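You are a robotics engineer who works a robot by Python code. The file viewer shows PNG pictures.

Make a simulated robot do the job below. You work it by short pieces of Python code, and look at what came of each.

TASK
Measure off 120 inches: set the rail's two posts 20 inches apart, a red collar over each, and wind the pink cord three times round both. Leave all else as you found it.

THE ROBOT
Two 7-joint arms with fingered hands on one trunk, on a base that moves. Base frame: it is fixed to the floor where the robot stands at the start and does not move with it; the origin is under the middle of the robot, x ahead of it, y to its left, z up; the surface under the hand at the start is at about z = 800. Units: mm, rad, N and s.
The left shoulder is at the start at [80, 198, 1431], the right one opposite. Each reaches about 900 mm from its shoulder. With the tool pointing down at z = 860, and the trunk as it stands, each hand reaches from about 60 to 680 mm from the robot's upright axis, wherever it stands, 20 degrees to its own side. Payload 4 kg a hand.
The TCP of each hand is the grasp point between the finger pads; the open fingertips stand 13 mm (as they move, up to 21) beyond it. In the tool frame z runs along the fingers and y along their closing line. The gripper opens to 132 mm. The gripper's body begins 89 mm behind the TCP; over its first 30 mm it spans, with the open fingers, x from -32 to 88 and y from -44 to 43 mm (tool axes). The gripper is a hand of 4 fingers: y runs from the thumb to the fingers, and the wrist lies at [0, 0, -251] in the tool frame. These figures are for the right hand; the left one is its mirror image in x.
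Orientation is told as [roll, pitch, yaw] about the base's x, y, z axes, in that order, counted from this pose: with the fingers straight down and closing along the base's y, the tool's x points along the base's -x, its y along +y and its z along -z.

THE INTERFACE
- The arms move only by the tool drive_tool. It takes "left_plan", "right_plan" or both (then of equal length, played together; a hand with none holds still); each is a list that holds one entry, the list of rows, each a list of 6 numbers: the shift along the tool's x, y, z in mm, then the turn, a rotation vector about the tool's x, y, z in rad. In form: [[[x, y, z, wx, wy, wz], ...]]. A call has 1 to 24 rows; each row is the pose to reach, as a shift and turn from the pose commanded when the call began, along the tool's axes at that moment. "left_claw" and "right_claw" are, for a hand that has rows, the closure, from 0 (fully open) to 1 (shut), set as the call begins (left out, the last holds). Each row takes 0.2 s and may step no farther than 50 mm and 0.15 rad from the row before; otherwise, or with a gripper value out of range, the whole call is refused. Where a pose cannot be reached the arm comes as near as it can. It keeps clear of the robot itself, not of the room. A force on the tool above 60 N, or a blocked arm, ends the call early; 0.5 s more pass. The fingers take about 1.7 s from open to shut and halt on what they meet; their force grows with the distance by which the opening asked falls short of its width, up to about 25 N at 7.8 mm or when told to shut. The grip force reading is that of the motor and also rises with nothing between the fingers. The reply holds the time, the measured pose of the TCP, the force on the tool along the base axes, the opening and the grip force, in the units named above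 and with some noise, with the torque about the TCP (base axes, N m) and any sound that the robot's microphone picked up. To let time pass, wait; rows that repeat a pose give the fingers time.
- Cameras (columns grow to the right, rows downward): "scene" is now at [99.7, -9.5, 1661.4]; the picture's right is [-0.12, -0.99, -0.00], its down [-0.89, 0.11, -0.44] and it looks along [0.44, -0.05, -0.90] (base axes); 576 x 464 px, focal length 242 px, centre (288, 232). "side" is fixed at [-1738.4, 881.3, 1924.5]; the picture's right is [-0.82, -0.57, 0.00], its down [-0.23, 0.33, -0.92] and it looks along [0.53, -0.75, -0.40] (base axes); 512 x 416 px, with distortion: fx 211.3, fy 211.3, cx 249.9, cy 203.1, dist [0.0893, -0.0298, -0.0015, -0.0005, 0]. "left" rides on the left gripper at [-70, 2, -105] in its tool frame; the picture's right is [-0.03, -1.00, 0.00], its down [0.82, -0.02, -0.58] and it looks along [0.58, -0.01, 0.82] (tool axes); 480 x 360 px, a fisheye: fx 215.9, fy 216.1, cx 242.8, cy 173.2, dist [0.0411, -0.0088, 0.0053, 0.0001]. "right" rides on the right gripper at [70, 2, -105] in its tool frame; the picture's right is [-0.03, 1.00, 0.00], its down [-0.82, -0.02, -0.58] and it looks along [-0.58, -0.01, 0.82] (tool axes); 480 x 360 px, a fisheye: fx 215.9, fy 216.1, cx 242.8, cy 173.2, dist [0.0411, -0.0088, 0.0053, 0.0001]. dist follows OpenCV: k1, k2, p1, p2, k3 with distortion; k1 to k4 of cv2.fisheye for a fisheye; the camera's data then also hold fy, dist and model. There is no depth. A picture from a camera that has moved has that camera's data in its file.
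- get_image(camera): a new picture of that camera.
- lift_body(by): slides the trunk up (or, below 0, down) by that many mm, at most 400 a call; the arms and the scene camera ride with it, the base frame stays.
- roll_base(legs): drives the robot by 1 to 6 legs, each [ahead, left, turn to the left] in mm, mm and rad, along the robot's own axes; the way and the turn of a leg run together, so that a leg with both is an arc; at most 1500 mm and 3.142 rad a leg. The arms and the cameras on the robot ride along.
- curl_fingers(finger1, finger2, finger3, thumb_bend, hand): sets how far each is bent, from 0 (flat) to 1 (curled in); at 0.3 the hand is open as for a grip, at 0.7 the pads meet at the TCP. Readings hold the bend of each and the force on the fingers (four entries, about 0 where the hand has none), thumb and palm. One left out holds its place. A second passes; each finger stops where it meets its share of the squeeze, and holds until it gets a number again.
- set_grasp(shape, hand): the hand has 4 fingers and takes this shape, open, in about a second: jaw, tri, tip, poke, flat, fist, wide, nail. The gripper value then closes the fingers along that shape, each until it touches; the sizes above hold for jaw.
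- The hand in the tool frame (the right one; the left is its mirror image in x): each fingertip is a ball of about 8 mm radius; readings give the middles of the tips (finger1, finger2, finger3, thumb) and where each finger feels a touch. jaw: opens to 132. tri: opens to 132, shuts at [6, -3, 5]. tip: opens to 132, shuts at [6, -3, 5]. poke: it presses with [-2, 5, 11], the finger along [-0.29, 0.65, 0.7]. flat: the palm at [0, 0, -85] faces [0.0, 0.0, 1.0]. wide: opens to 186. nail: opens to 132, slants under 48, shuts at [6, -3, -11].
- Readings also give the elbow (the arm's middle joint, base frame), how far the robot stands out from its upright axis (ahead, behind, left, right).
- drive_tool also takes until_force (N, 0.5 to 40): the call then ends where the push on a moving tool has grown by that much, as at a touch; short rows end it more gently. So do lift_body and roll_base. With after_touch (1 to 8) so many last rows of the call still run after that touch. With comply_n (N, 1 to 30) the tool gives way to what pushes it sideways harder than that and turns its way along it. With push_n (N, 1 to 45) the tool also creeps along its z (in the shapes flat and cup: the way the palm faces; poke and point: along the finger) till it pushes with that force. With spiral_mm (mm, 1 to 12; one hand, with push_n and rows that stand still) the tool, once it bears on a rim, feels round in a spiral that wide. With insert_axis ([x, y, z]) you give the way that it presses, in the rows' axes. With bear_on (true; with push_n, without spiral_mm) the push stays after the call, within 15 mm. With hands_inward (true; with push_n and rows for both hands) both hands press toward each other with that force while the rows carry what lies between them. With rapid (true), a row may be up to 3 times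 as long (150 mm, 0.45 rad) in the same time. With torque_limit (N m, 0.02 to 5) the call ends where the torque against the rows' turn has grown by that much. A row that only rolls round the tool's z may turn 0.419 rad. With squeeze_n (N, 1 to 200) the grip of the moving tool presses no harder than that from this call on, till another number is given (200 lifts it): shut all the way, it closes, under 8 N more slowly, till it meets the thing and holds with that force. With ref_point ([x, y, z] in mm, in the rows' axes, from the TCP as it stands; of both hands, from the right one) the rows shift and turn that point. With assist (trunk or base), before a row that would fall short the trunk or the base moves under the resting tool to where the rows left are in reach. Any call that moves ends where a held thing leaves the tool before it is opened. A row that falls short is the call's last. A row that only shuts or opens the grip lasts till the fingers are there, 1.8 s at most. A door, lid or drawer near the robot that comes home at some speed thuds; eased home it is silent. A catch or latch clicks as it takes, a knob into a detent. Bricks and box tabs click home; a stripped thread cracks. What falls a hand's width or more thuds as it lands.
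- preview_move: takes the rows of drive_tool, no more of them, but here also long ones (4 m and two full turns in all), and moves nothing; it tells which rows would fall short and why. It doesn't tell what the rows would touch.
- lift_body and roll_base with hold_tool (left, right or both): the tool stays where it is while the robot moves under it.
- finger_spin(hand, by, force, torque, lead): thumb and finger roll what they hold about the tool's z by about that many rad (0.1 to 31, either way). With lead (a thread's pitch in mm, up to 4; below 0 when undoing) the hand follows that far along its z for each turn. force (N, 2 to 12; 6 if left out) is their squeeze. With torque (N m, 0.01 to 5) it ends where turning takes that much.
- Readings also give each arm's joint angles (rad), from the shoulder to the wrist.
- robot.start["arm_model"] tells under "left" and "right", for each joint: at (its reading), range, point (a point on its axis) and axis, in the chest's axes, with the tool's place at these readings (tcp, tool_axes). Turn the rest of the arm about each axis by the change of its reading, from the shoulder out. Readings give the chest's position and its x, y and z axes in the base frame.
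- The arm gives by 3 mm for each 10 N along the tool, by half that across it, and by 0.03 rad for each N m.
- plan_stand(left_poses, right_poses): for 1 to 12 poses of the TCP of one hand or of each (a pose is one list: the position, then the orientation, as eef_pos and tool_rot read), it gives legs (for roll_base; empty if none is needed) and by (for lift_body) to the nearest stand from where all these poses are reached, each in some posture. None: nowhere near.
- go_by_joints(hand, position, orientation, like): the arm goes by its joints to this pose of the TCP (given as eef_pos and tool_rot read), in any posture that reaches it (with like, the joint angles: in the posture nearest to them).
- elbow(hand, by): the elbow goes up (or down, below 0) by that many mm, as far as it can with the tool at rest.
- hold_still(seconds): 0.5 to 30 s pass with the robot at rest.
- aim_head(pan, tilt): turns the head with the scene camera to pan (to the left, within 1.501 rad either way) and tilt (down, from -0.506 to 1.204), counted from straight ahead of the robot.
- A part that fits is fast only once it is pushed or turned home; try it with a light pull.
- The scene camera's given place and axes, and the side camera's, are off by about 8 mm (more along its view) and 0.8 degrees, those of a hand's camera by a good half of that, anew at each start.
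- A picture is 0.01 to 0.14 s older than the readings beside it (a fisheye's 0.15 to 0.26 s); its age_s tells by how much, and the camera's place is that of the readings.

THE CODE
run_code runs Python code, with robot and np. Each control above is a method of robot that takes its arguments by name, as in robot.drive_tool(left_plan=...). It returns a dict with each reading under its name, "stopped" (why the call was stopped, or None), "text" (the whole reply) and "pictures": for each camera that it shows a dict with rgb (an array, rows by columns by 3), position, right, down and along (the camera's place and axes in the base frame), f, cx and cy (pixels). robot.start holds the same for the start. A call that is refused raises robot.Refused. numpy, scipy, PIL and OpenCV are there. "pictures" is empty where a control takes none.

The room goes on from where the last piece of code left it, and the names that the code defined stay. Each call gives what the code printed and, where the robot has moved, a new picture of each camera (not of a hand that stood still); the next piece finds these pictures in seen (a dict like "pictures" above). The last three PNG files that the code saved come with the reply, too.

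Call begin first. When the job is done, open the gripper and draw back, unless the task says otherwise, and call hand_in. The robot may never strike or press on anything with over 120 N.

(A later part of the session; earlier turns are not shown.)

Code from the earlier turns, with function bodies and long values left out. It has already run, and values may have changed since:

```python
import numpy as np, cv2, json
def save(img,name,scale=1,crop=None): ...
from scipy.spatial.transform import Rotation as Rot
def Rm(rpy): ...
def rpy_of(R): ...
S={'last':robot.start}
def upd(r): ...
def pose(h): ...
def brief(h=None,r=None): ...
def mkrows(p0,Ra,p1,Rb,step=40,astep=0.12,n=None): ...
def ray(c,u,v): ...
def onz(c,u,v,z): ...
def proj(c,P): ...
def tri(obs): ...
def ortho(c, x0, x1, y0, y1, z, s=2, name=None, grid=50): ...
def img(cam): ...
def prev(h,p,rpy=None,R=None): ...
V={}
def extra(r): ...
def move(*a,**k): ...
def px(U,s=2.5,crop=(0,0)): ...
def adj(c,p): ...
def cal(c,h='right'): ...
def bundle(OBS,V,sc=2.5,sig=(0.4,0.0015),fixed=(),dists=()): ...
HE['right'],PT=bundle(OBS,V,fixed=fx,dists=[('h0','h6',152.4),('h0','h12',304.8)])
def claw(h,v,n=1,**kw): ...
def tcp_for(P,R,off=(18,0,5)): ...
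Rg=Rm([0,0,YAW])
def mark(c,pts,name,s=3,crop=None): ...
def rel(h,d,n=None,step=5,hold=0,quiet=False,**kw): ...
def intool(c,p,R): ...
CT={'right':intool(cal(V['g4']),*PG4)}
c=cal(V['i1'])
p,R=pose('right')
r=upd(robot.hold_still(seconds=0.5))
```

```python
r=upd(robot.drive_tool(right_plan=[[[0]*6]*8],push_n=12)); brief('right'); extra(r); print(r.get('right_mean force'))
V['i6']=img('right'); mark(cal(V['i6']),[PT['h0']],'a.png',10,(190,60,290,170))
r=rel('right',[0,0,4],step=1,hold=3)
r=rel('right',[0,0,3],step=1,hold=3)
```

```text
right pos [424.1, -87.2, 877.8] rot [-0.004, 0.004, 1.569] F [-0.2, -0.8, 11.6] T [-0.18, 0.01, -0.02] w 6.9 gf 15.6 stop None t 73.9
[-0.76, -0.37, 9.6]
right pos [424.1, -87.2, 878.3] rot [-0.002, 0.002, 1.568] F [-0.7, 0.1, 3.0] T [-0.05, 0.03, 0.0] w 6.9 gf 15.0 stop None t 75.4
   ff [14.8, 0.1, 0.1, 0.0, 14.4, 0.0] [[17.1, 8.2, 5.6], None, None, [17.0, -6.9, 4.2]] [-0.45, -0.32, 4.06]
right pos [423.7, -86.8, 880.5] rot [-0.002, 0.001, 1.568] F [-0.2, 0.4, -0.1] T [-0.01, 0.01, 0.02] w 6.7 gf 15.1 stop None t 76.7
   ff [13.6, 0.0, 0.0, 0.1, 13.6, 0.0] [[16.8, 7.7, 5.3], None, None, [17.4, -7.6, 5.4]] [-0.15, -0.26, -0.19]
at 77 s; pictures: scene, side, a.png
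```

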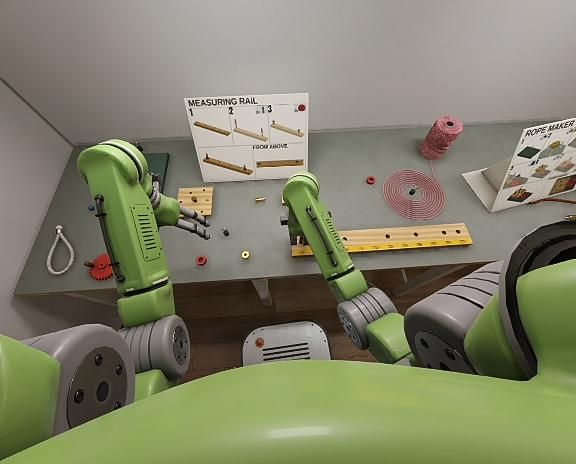

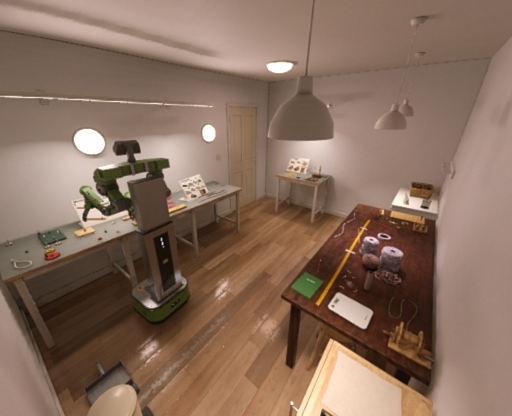

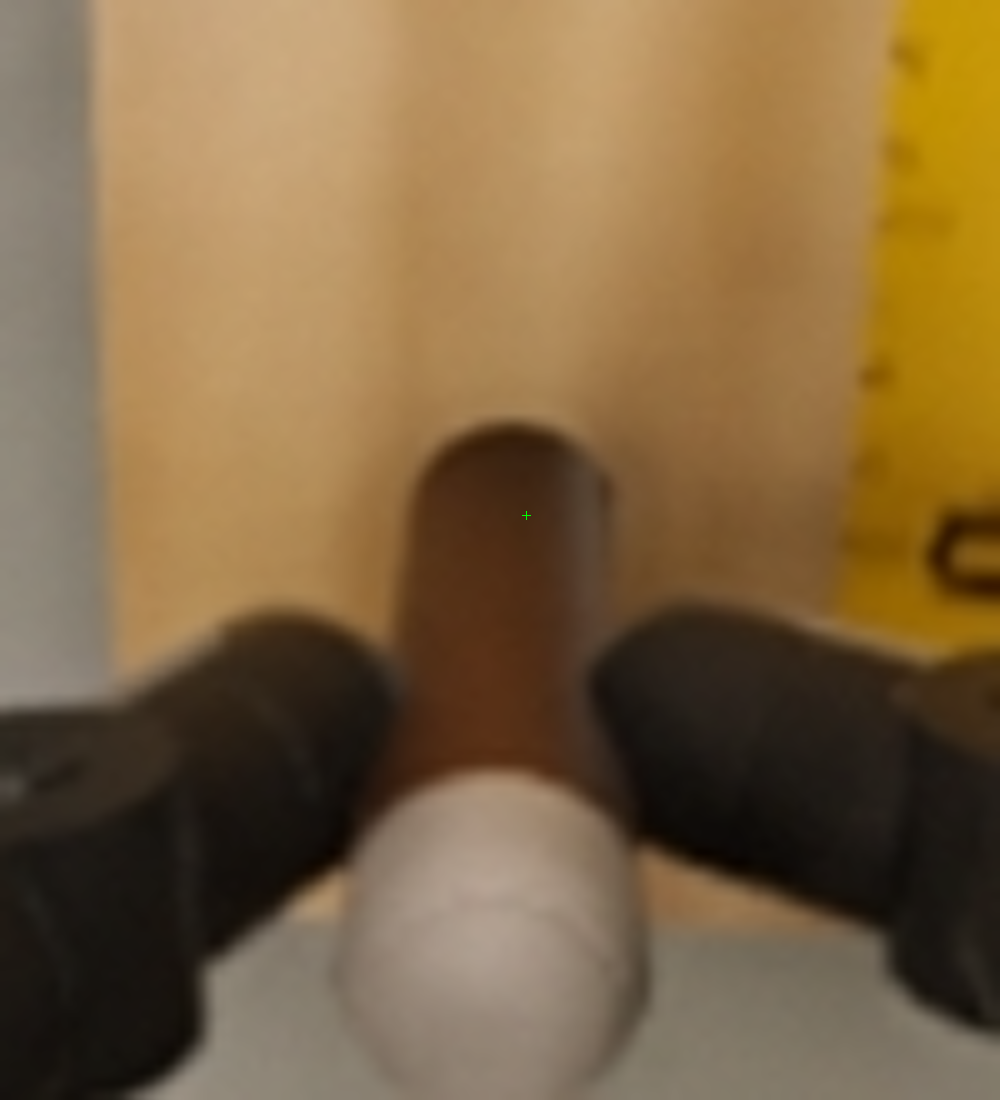

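```python
r=rel('right',[0,0,3],step=1,hold=3)
r=rel('right',[0,0,-8],step=1,until_force=5)
claw('right',0.72,2)
r=rel('right',[0,0,60],step=15,hold=2)
V['i7']=img('right'); mark(cal(V['i7']),[PT['h0'],[423.3,-104.2,892.7]],'a.png',6,(150,20,330,200))
```

```text
right pos [423.2, -86.9, 882.0] rot [-0.002, 0.001, 1.568] F [0.5, -0.3, -0.2] T [0.01, 0.02, -0.01] w 6.7 gf 14.9 stop None t 78.0
   ff [13.6, 0.0, 0.0, 0.0, 13.5, 0.0] [[16.8, 8.1, 5.4], None, None, [17.7, -7.3, 5.1]] [-0.25, 0.05, -0.39]
right pos [424.4, -85.6, 878.1] rot [0.0, 0.002, 1.568] F [0.0, -0.5, 0.7] T [-0.02, 0.03, 0.05] w 6.7 gf 15.1 stop stopped in row 8 (right hand): the force on the tool changed by as much as was asked; the commanded pose now lies on the row's line, as far along as the tool got t 80.2
   ff [14.0, 0.0, 0.1, 0.0, 13.6, 0.0] [[16.8, 8.7, 4.8], None, None, [16.7, -7.3, 4.8]] None
   !! stopped in row 8 (right hand): the force on the tool changed by as much as was asked; the commanded pose now lies on the row's line, as far along as the tool got
right pos [425.1, -85.5, 937.4] rot [-0.003, -0.001, 1.568] F [1.1, 0.7, -0.2] T [0.02, -0.02, 0.0] w 38.7 gf 0.1 stop None t 83.0
   ff [0.1, 0.0, 0.0, 0.0, 0.0, 0.0] None [-0.55, -0.2, 0.44]
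at 83 s; pictures: scene, right, side, a.png
```

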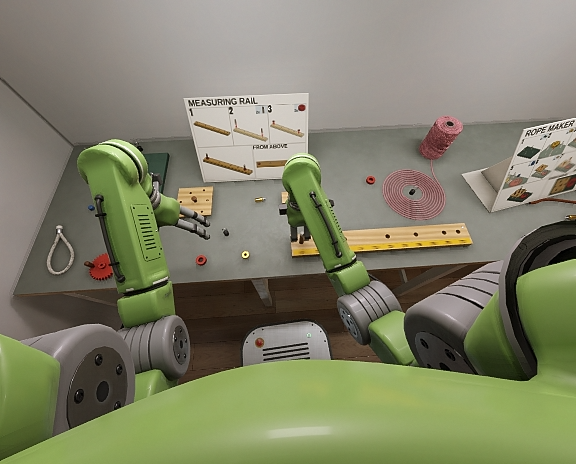

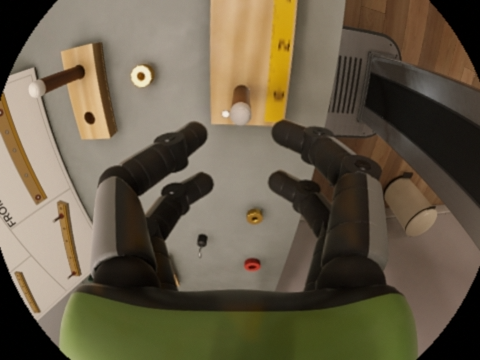

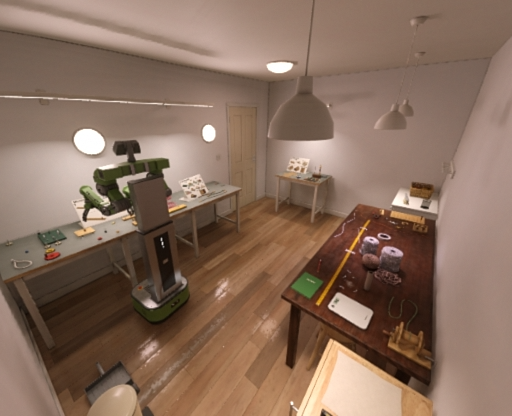

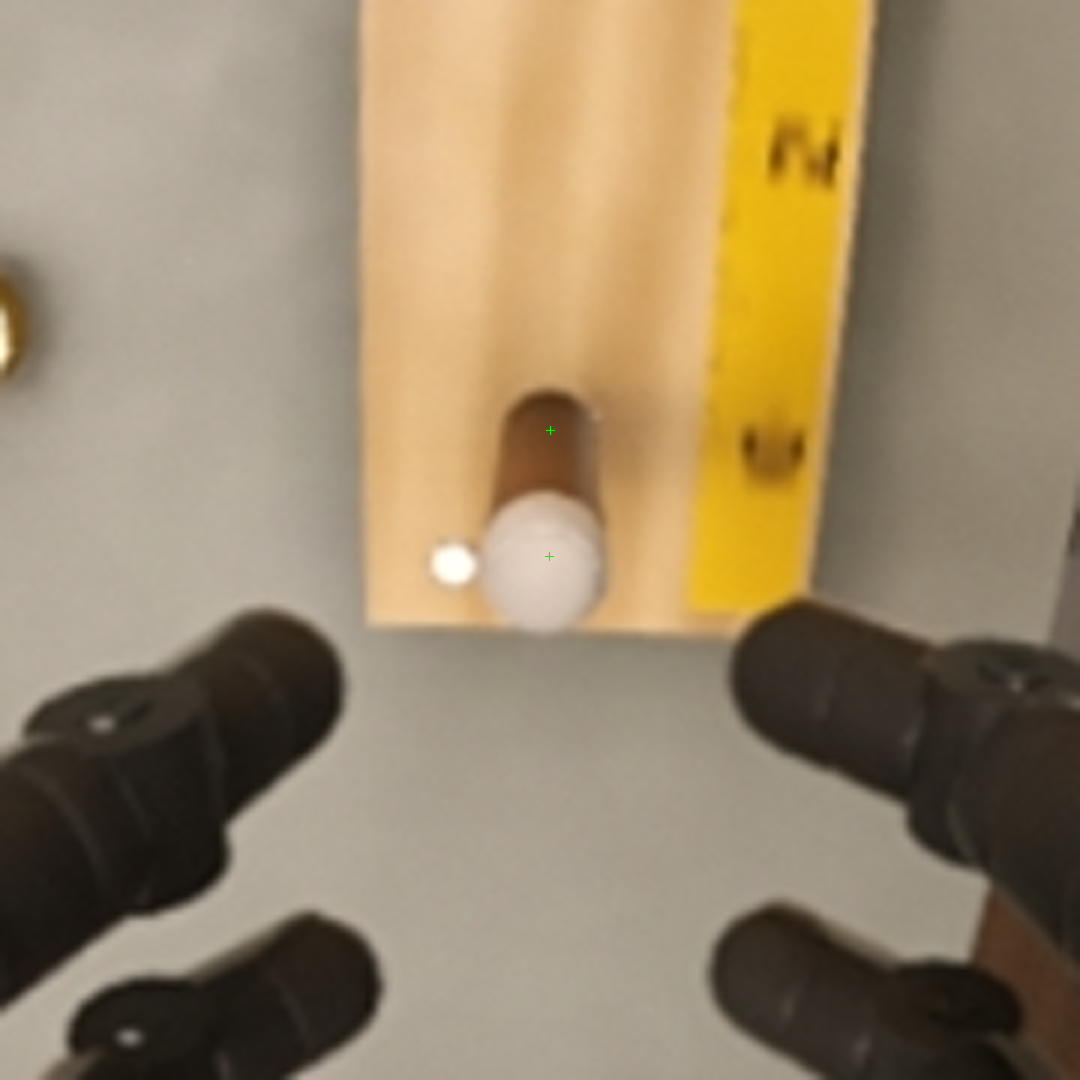

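```python
move('right',[460,-200,950],R=Rg)
move('right',[420,-450,940],R=Rg)
move('right',tcp_for([392.5,-611.3,832],Rg,(17,0.5,75)),R=Rg,hold=4)
print(S['last']['right_joint angles'])
V['h20']=img('right'); mark(cal(V['h20']),[[392.5,-611.3,824.5]],'a.png',6,(150,20,330,200))
ortho(cal(V['h20']),340,440,-680,-490,824.5,s=6,grid=10,name='b.png')
```

```text
right pos [459.0, -201.5, 947.2] rot [0.002, 0.004, 1.57] F [0.1, 0.4, -0.1] T [-0.01, 0.02, 0.03] w 38.7 gf 0.1 stop None t 84.8
right pos [419.4, -451.7, 941.9] rot [0.005, -0.004, 1.572] F [0.1, -0.4, -0.5] T [-0.01, 0.0, 0.0] w 38.7 gf 0.0 stop None t 86.7
right pos [400.1, -572.6, 914.8] rot [-0.002, 0.0, 1.574] F [-0.8, 0.3, 0.5] T [-0.02, 0.03, 0.0] w 38.8 gf 0.0 stop None t 88.3
   !! right hand out of reach, approached as far as the arm can: row 4 (row 4: joint 7 at its end (1 is at the shoulder); short by 24.0 mm and 0.0 rad)
[0.867, 0.389, 0.237, 1.302, 0.983, -2.494, -3.028]
at 88 s; pictures: scene, right, side, a.png, b.png
```

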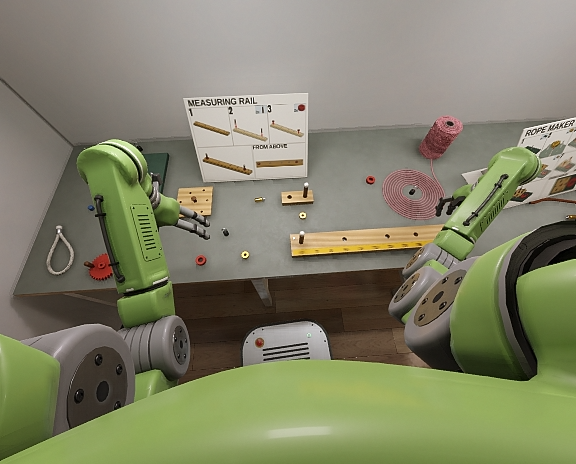

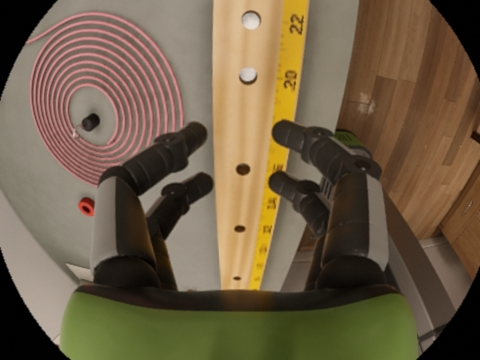

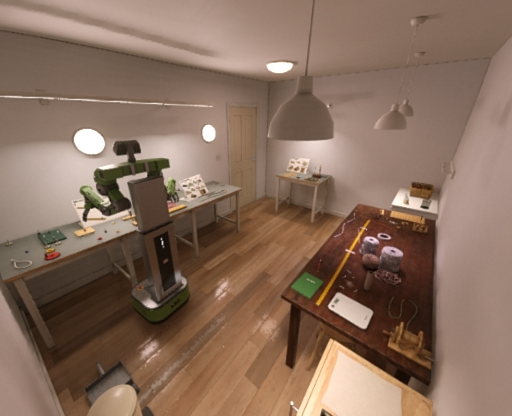

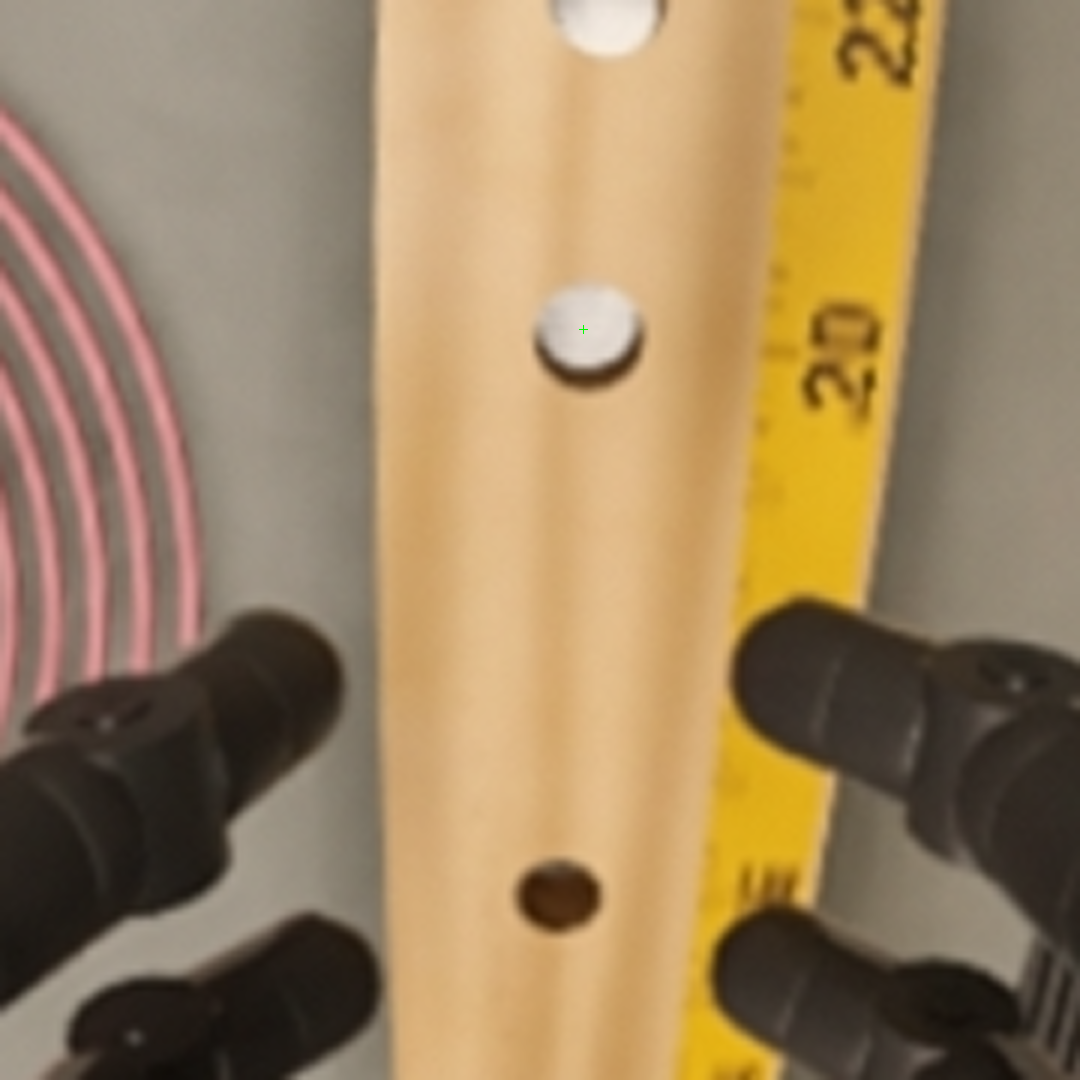

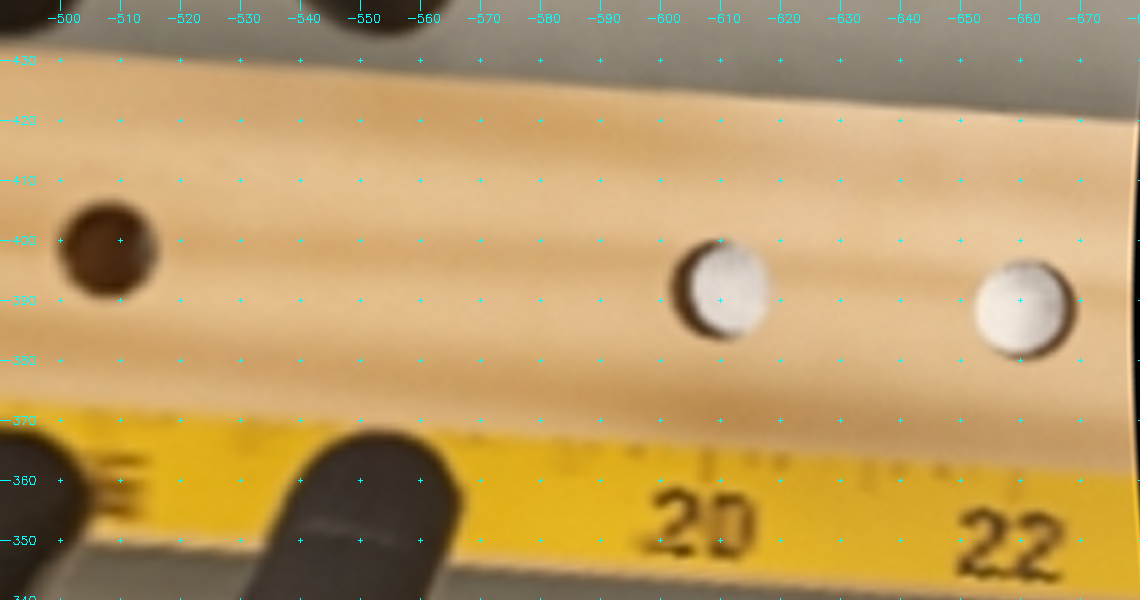

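```python
H0=np.array([423.3,-104.2,824.5]); H20=np.array([391.8,-610.2,824.5])
Rz=Rm([0,0,0.3])
move('right',[420,-520,950],R=Rz)
move('right',tcp_for(H20+[0,0,8],Rz,(17,0.5,75)),R=Rz,hold=4); print(S['last']['right_joint angles'])
V['h20b']=img('right'); ortho(cal(V['h20b']),360,420,-640,-580,824.5,s=10,grid=10,name='b.png')
move('right',[500,-400,950],R=Rz)
move('right',tcp_for([612.5,-149.6,940],Rz,(17.5,0,5)),R=Rz,claw=0.7,hold=3)
V['g5']=img('right'); mark(cal(V['g5']),[PT['bA'],[612.5,-149.6,820.5]],'a.png',6,(150,20,330,200))
```

```text
right pos [419.2, -517.8, 949.0] rot [-0.004, 0.002, 0.299] F [0.5, 0.2, 0.0] T [0.02, -0.02, 0.0] w 38.8 gf 0.0 stop None t 91.4
right pos [407.4, -606.4, 905.2] rot [0.002, -0.004, 0.3] F [-0.4, 0.7, 0.5] T [0.01, 0.02, 0.0] w 38.8 gf 0.1 stop None t 93.6
[0.899, 0.574, 0.051, 1.23, 0.883, -2.354, -1.89]
right pos [498.8, -398.9, 952.1] rot [0.002, -0.004, 0.3] F [0.2, -0.2, -0.1] T [0.0, 0.02, -0.01] w 38.8 gf 0.0 stop None t 95.9
right pos [631.9, -144.0, 942.0] rot [-0.001, 0.004, 0.3] F [0.0, 0.0, 0.5] T [0.01, 0.02, 0.02] w 40.6 gf 0.0 stop None t 98.3
at 98 s; pictures: scene, right, side, b.png, a.png
```

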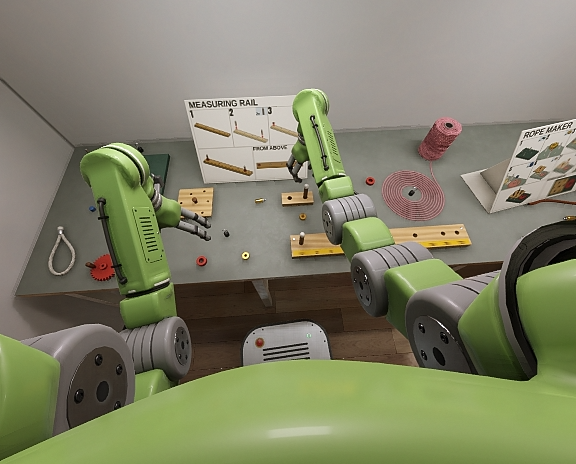

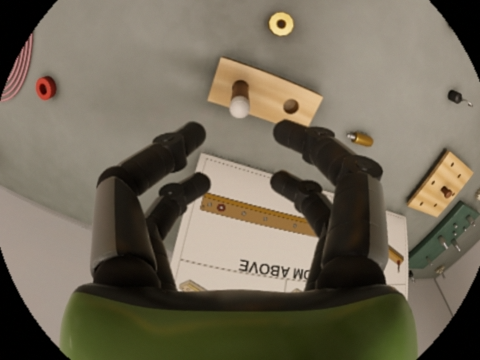

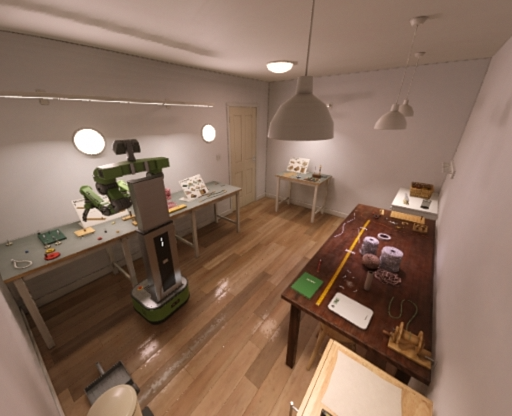

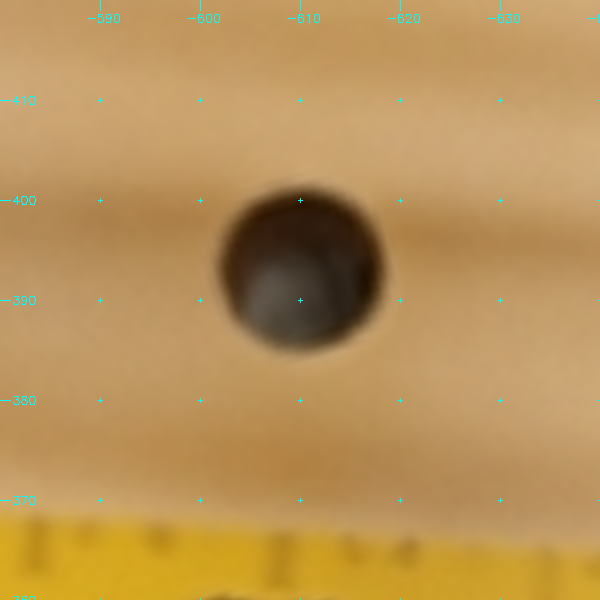

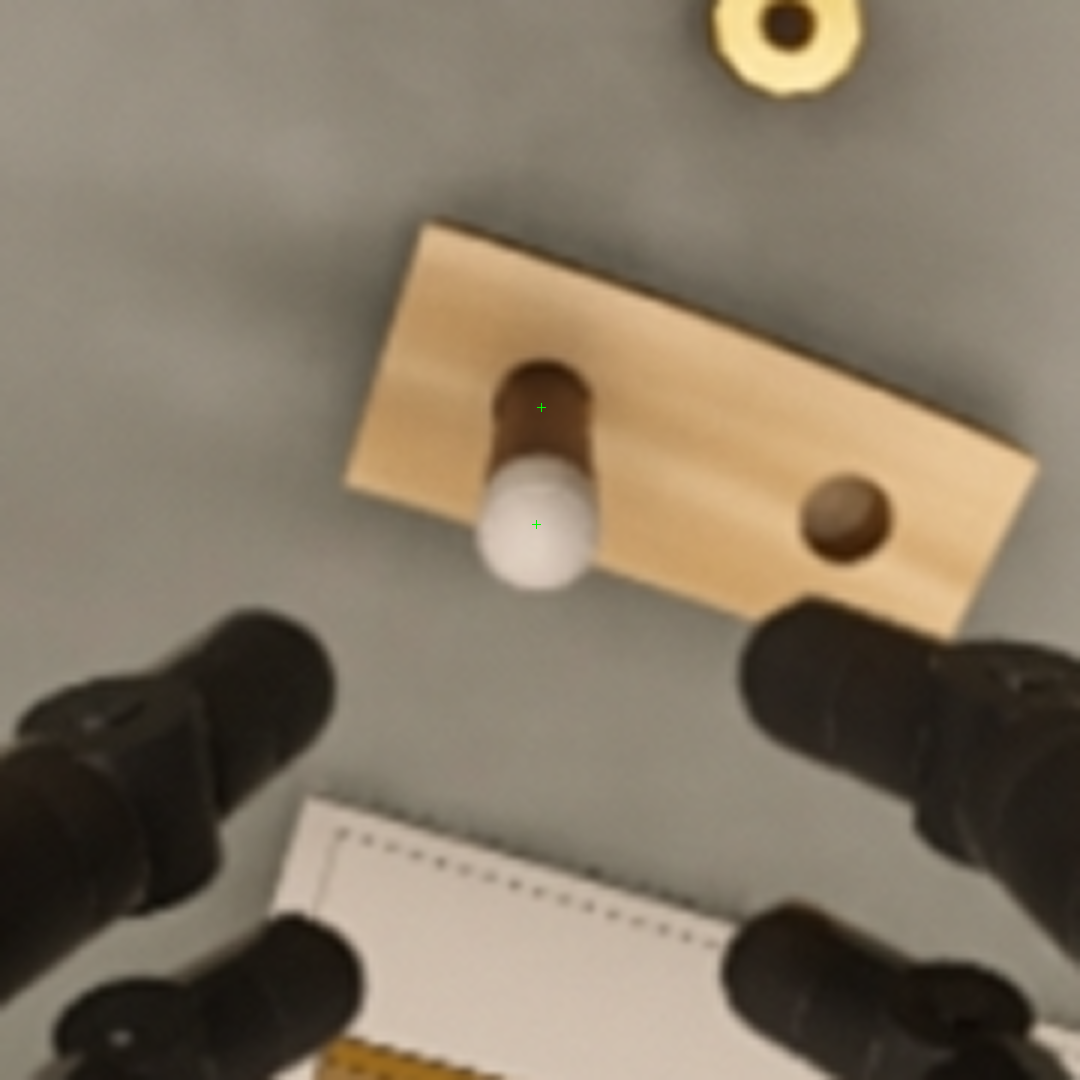

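```python
H20=np.array([392.6,-610.1,824.5])
def fine(h,p,R=None,tol=0.8,tries=4):
    for i in range(tries):
        r=upd(robot.hold_still(seconds=0.5)); p0,Ra=pose(h)
        if np.linalg.norm(p0-p)<tol: break
        rel(h,np.array(p)-p0,n=1,hold=1,quiet=True)
    brief(h)
T=tcp_for([612.5,-149.6,873],Rz,(17.5,0,5))
move('right',T,R=Rz,step=15,hold=2); fine('right',T)
claw('right',0.85,2)
r=claw('right',1.0,8,squeeze_n=15); print(r['right_finger forces'],r.get('right_touch')); brief('right')
rel('right',[0,0,12],step=3,until_force=6)
rel('right',[0,0,38],step=5,until_force=6,hold=3)
V['g6']=img('right'); save(V['g6'],'a.png',10,(190,60,290,170))
```

```text
right pos [629.4, -142.6, 881.4] rot [-0.001, 0.004, 0.3] F [0.4, 0.1, 0.0] T [-0.02, 0.04, -0.02] w 40.6 gf 0.1 stop None t 99.7
right pos [628.9, -144.1, 878.4] rot [-0.001, 0.004, 0.298] F [-0.6, 0.4, 0.2] T [0.01, 0.01, 0.0] w 40.6 gf 0.1 stop None t 103.4
[13.2, 0.0, 0.0, 0.0, 13.2, 0.0] [[19.1, 8.5, 3.8], None, None, [17.5, -7.8, 4.4]]
right pos [629.0, -144.1, 878.4] rot [-0.001, 0.004, 0.3] F [-0.9, 0.4, 0.3] T [0.03, 0.01, 0.04] w 7.8 gf 15.0 stop None t 107.2
right pos [629.2, -144.4, 888.5] rot [-0.001, 0.002, 0.298] F [-0.8, -0.1, -1.0] T [-0.01, -0.01, -0.02] w 7.7 gf 14.9 stop None t 108.4
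   ff [13.1, 0.0, 0.0, 0.0, 13.3, 0.1] [[18.9, 8.1, 5.1], None, None, [17.6, -8.2, 4.2]] None
right pos [628.7, -143.5, 926.0] rot [-0.001, 0.004, 0.298] F [0.6, -0.1, 0.0] T [-0.03, -0.01, 0.01] w 7.7 gf 15.5 stop None t 110.8
   ff [13.3, 0.0, 0.0, 0.0, 13.3, 0.0] [[18.7, 8.0, 4.2], None, None, [18.8, -7.6, 4.3]] [0.01, 0.08, -0.26]
at 111 s; pictures: scene, right, side, a.png
```

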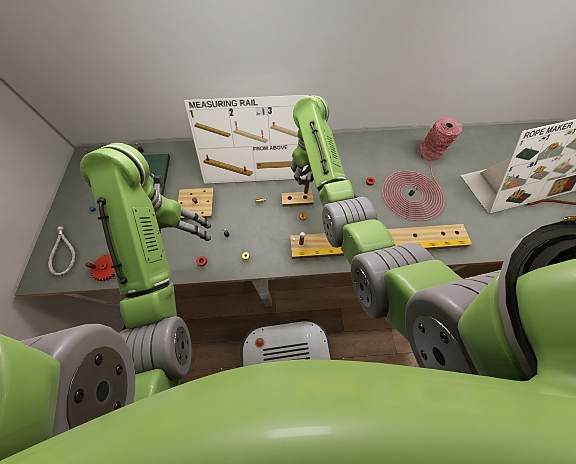

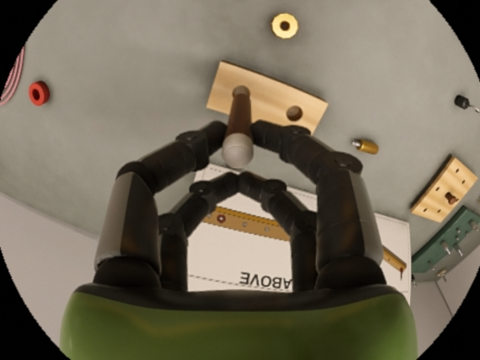

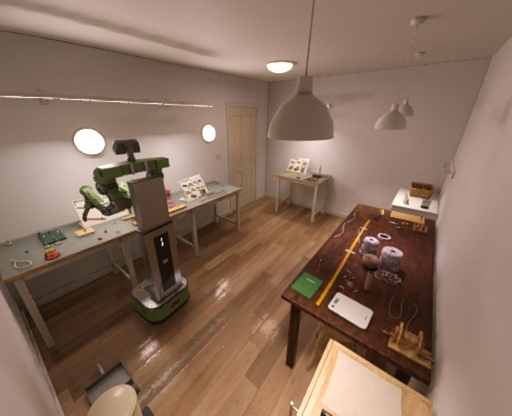

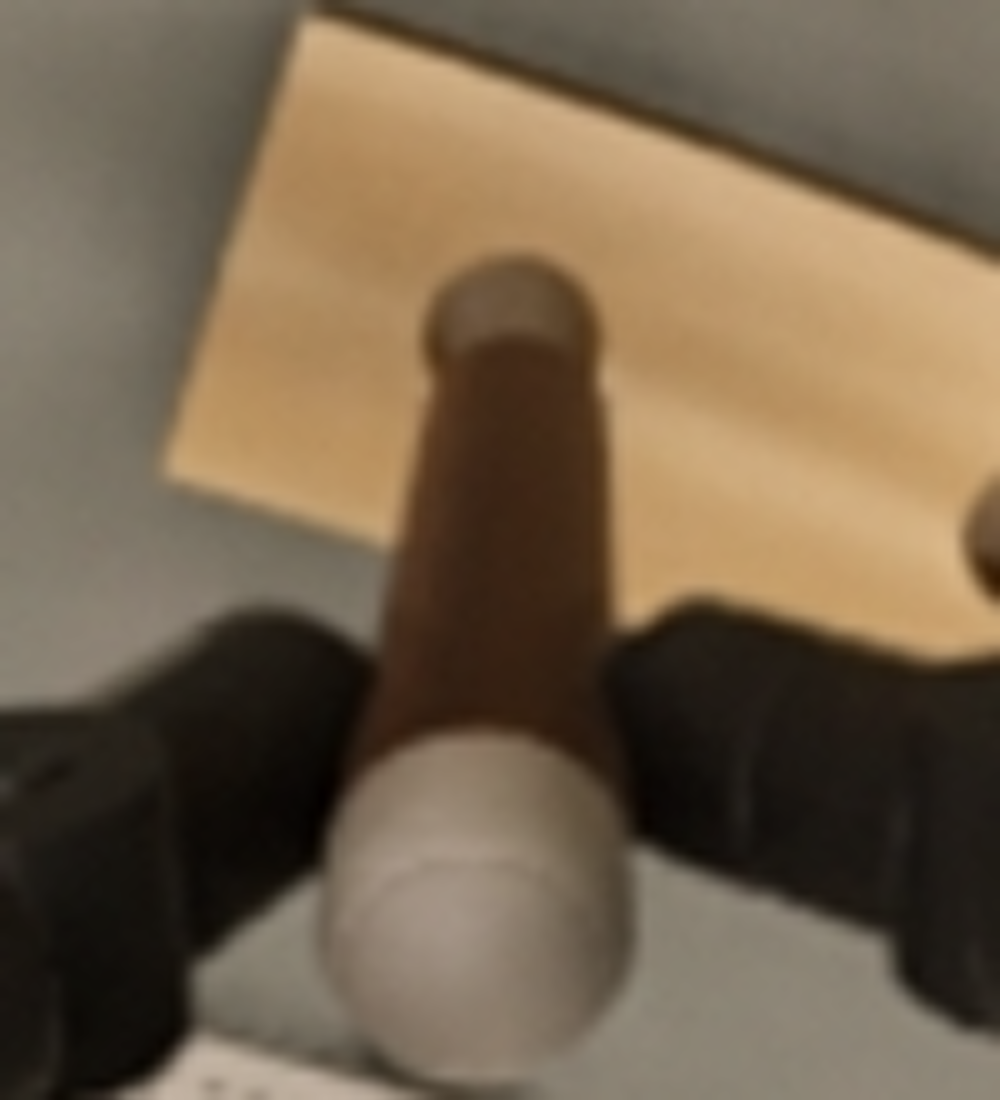

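```python
ct=CT['right']
def post_in_tool(foot_edge,ball):
    f=onz(ct,*px(foot_edge,10,(190,60)),75)-[7.7,0,0]; b=onz(ct,*px(ball,10,(190,60)),-13.6); return f,b
print(post_in_tool((498,352),(497,910)))
f,b=post_in_tool((518,337),(480,910)); print(f,b)
ax=(f-b)/np.linalg.norm(f-b); ax[0]=0
Rp=Rz@Rot.from_rotvec(np.cross(ax,[0,0,1])).as_matrix(); print(Rp@ax,rpy_of(Rp))
move('right',[560,-250,960],R=Rz,step=25)
move('right',[460,-500,950],R=Rp,step=30)
move('right',tcp_for(H20+[0,0,20],Rp,f),R=Rp,step=25,hold=2)
T=tcp_for(H20+[0,0,4],Rp,f); move('right',T,R=Rp,step=5,hold=2); fine('right',T)
V['i8']=img('right'); mark(cal(V['i8']),[H20],'a.png',10,(190,60,290,170))
```

```text
(array([16.76, -0.73, 75.  ]), array([ 17.9 ,  -0.33, -13.6 ]))
[18.07  1.04 75.  ] [ 17.92  -1.21 -13.6 ]
[-0.  0. -1.] [-0.03  0.    0.3 ]
right pos [559.5, -251.0, 959.7] rot [0.001, -0.004, 0.301] F [1.7, -0.3, -0.5] T [-0.01, 0.01, -0.01] w 7.7 gf 15.1 stop None t 112.6
right pos [458.8, -503.0, 949.0] rot [-0.022, 0.002, 0.303] F [-0.9, 0.2, 0.7] T [0.01, -0.02, 0.02] w 7.7 gf 14.6 stop None t 114.9
right pos [411.0, -602.0, 922.6] rot [-0.028, 0.0, 0.303] F [-0.2, -0.1, -0.6] T [0.01, -0.01, -0.01] w 7.4 gf 14.8 stop None t 116.6
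right pos [411.1, -602.8, 901.6] rot [-0.024, -0.001, 0.292] F [-0.1, -0.6, 0.2] T [-0.03, -0.02, -0.03] w 7.3 gf 15.3 stop None t 117.9
right pos [409.7, -604.3, 904.2] rot [-0.024, -0.002, 0.292] F [-0.2, -0.3, -0.1] T [0.01, 0.02, 0.0] w 7.3 gf 15.1 stop None t 119.5
at 120 s; pictures: scene, right, side, a.png
```

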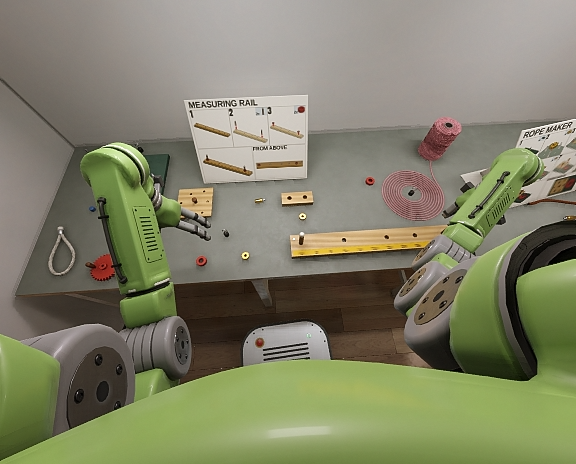

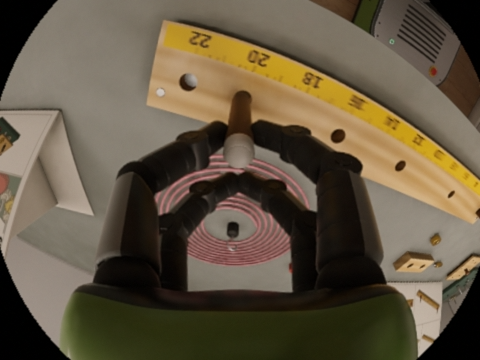

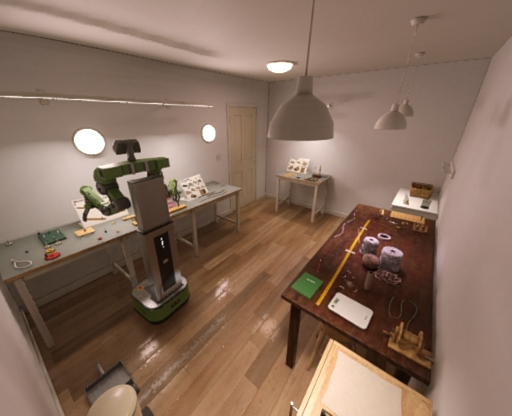

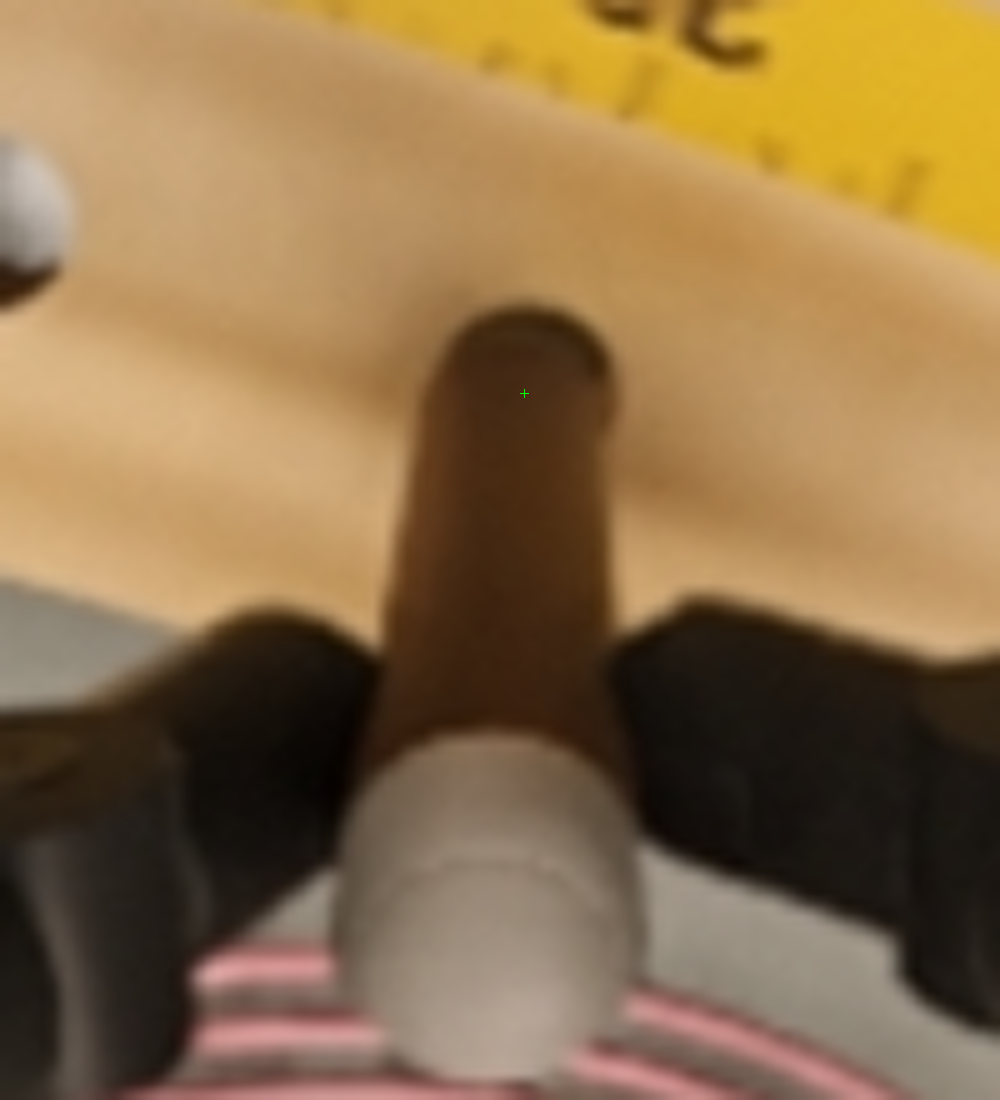

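```python
rel('right',[-1.3,0.8,0],hold=2)
V['i9']=img('right'); mark(cal(V['i9']),[H20],'a.png',16,(215,80,265,130))
rel('right',[0,0,-14],step=1,until_force=3)
V['i10']=img('right'); mark(cal(V['i10']),[H20],'b.png',16,(215,80,265,130))
```

```text
right pos [409.0, -604.3, 903.7] rot [-0.027, -0.001, 0.293] F [0.0, -1.4, -0.3] T [0.0, -0.02, -0.01] w 7.3 gf 15.1 stop None t 120.2
   ff [13.3, 0.0, 0.0, 0.0, 13.1, 0.0] [[19.2, 7.8, 5.2], None, None, [18.7, -7.4, 4.1]] [0.0, 0.39, -0.02]
right pos [409.0, -605.3, 891.1] rot [-0.023, -0.002, 0.294] F [0.6, -0.6, -0.1] T [-0.06, 0.0, 0.0] w 7.3 gf 15.2 stop None t 123.3
   ff [13.2, 0.1, 0.0, 0.1, 13.2, 0.0] [[19.1, 7.4, 4.5], None, None, [18.4, -7.8, 4.2]] None
at 123 s; pictures: scene, right, side, a.png, b.png
```

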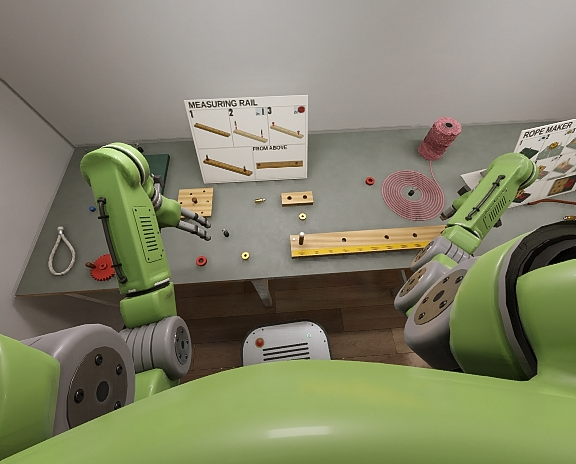

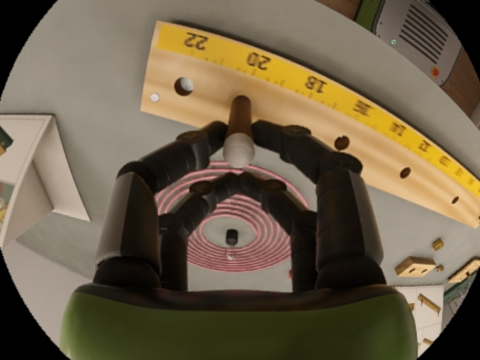

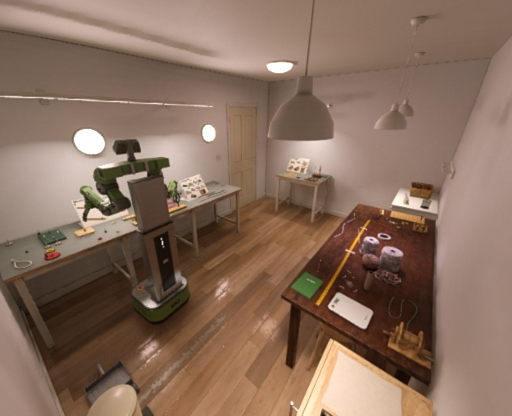

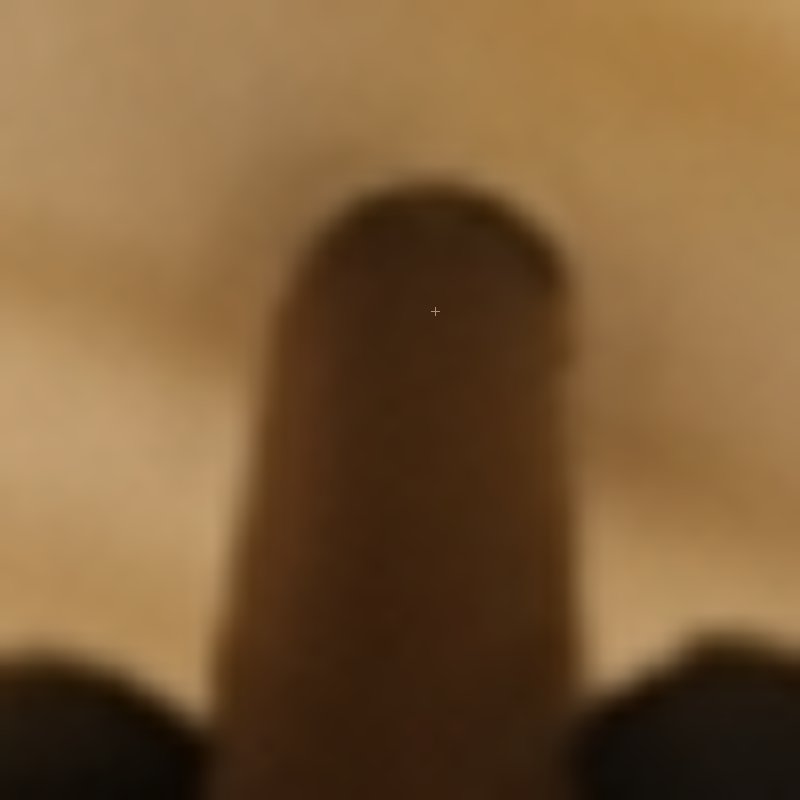

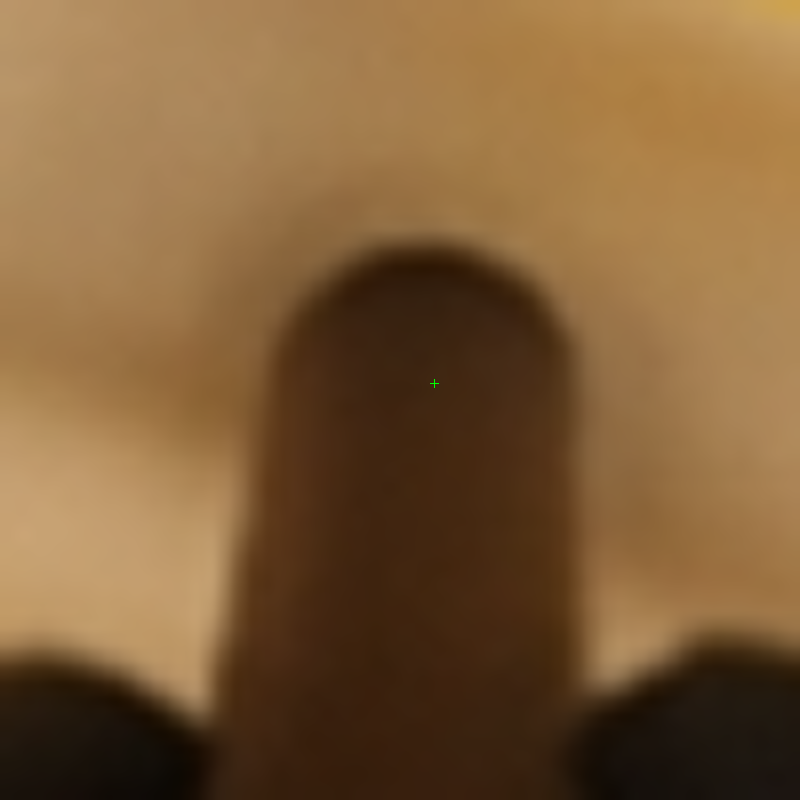

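```python
r=rel('right',[0,0,-20],step=1.5,until_force=6)
r=upd(robot.drive_tool(right_plan=[[[0]*6]*8],push_n=12)); brief('right'); extra(r); print(r.get('right_mean force'))
r=rel('right',[0,0,4],step=1,hold=2)
V['i11']=img('right'); mark(cal(V['i11']),[H20],'a.png',10,(190,60,290,170))
```

```text
right pos [409.4, -605.5, 877.5] rot [-0.023, 0.0, 0.294] F [-0.1, -0.5, 2.2] T [0.01, 0.05, -0.04] w 7.4 gf 15.1 stop stopped in row 13 (right hand): the force on the tool changed by as much as was asked; the commanded pose now lies on the row's line, as far along as the tool got t 126.4
   ff [14.0, 0.0, 0.1, 0.0, 13.7, 0.0] [[18.9, 8.2, 4.8], None, None, [18.2, -7.0, 3.6]] None
   !! stopped in row 13 (right hand): the force on the tool changed by as much as was asked; the commanded pose now lies on the row's line, as far along as the tool got
right pos [410.0, -605.7, 875.2] rot [-0.032, 0.003, 0.293] F [0.3, 0.6, 12.0] T [-0.03, 0.21, -0.01] w 7.6 gf 14.8 stop None t 128.1
[0.15, -0.05, 9.77]
right pos [409.2, -604.4, 875.3] rot [-0.027, 0.0, 0.293] F [-0.2, -0.1, 5.0] T [0.0, 0.07, -0.01] w 7.5 gf 15.1 stop None t 129.4
   ff [15.2, 0.1, 0.0, 0.0, 15.2, 0.1] [[19.4, 8.4, 4.4], None, None, [17.7, -7.0, 4.4]] [-0.15, -0.08, 4.34]
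at 129 s; pictures: scene, right, side, a.png
```

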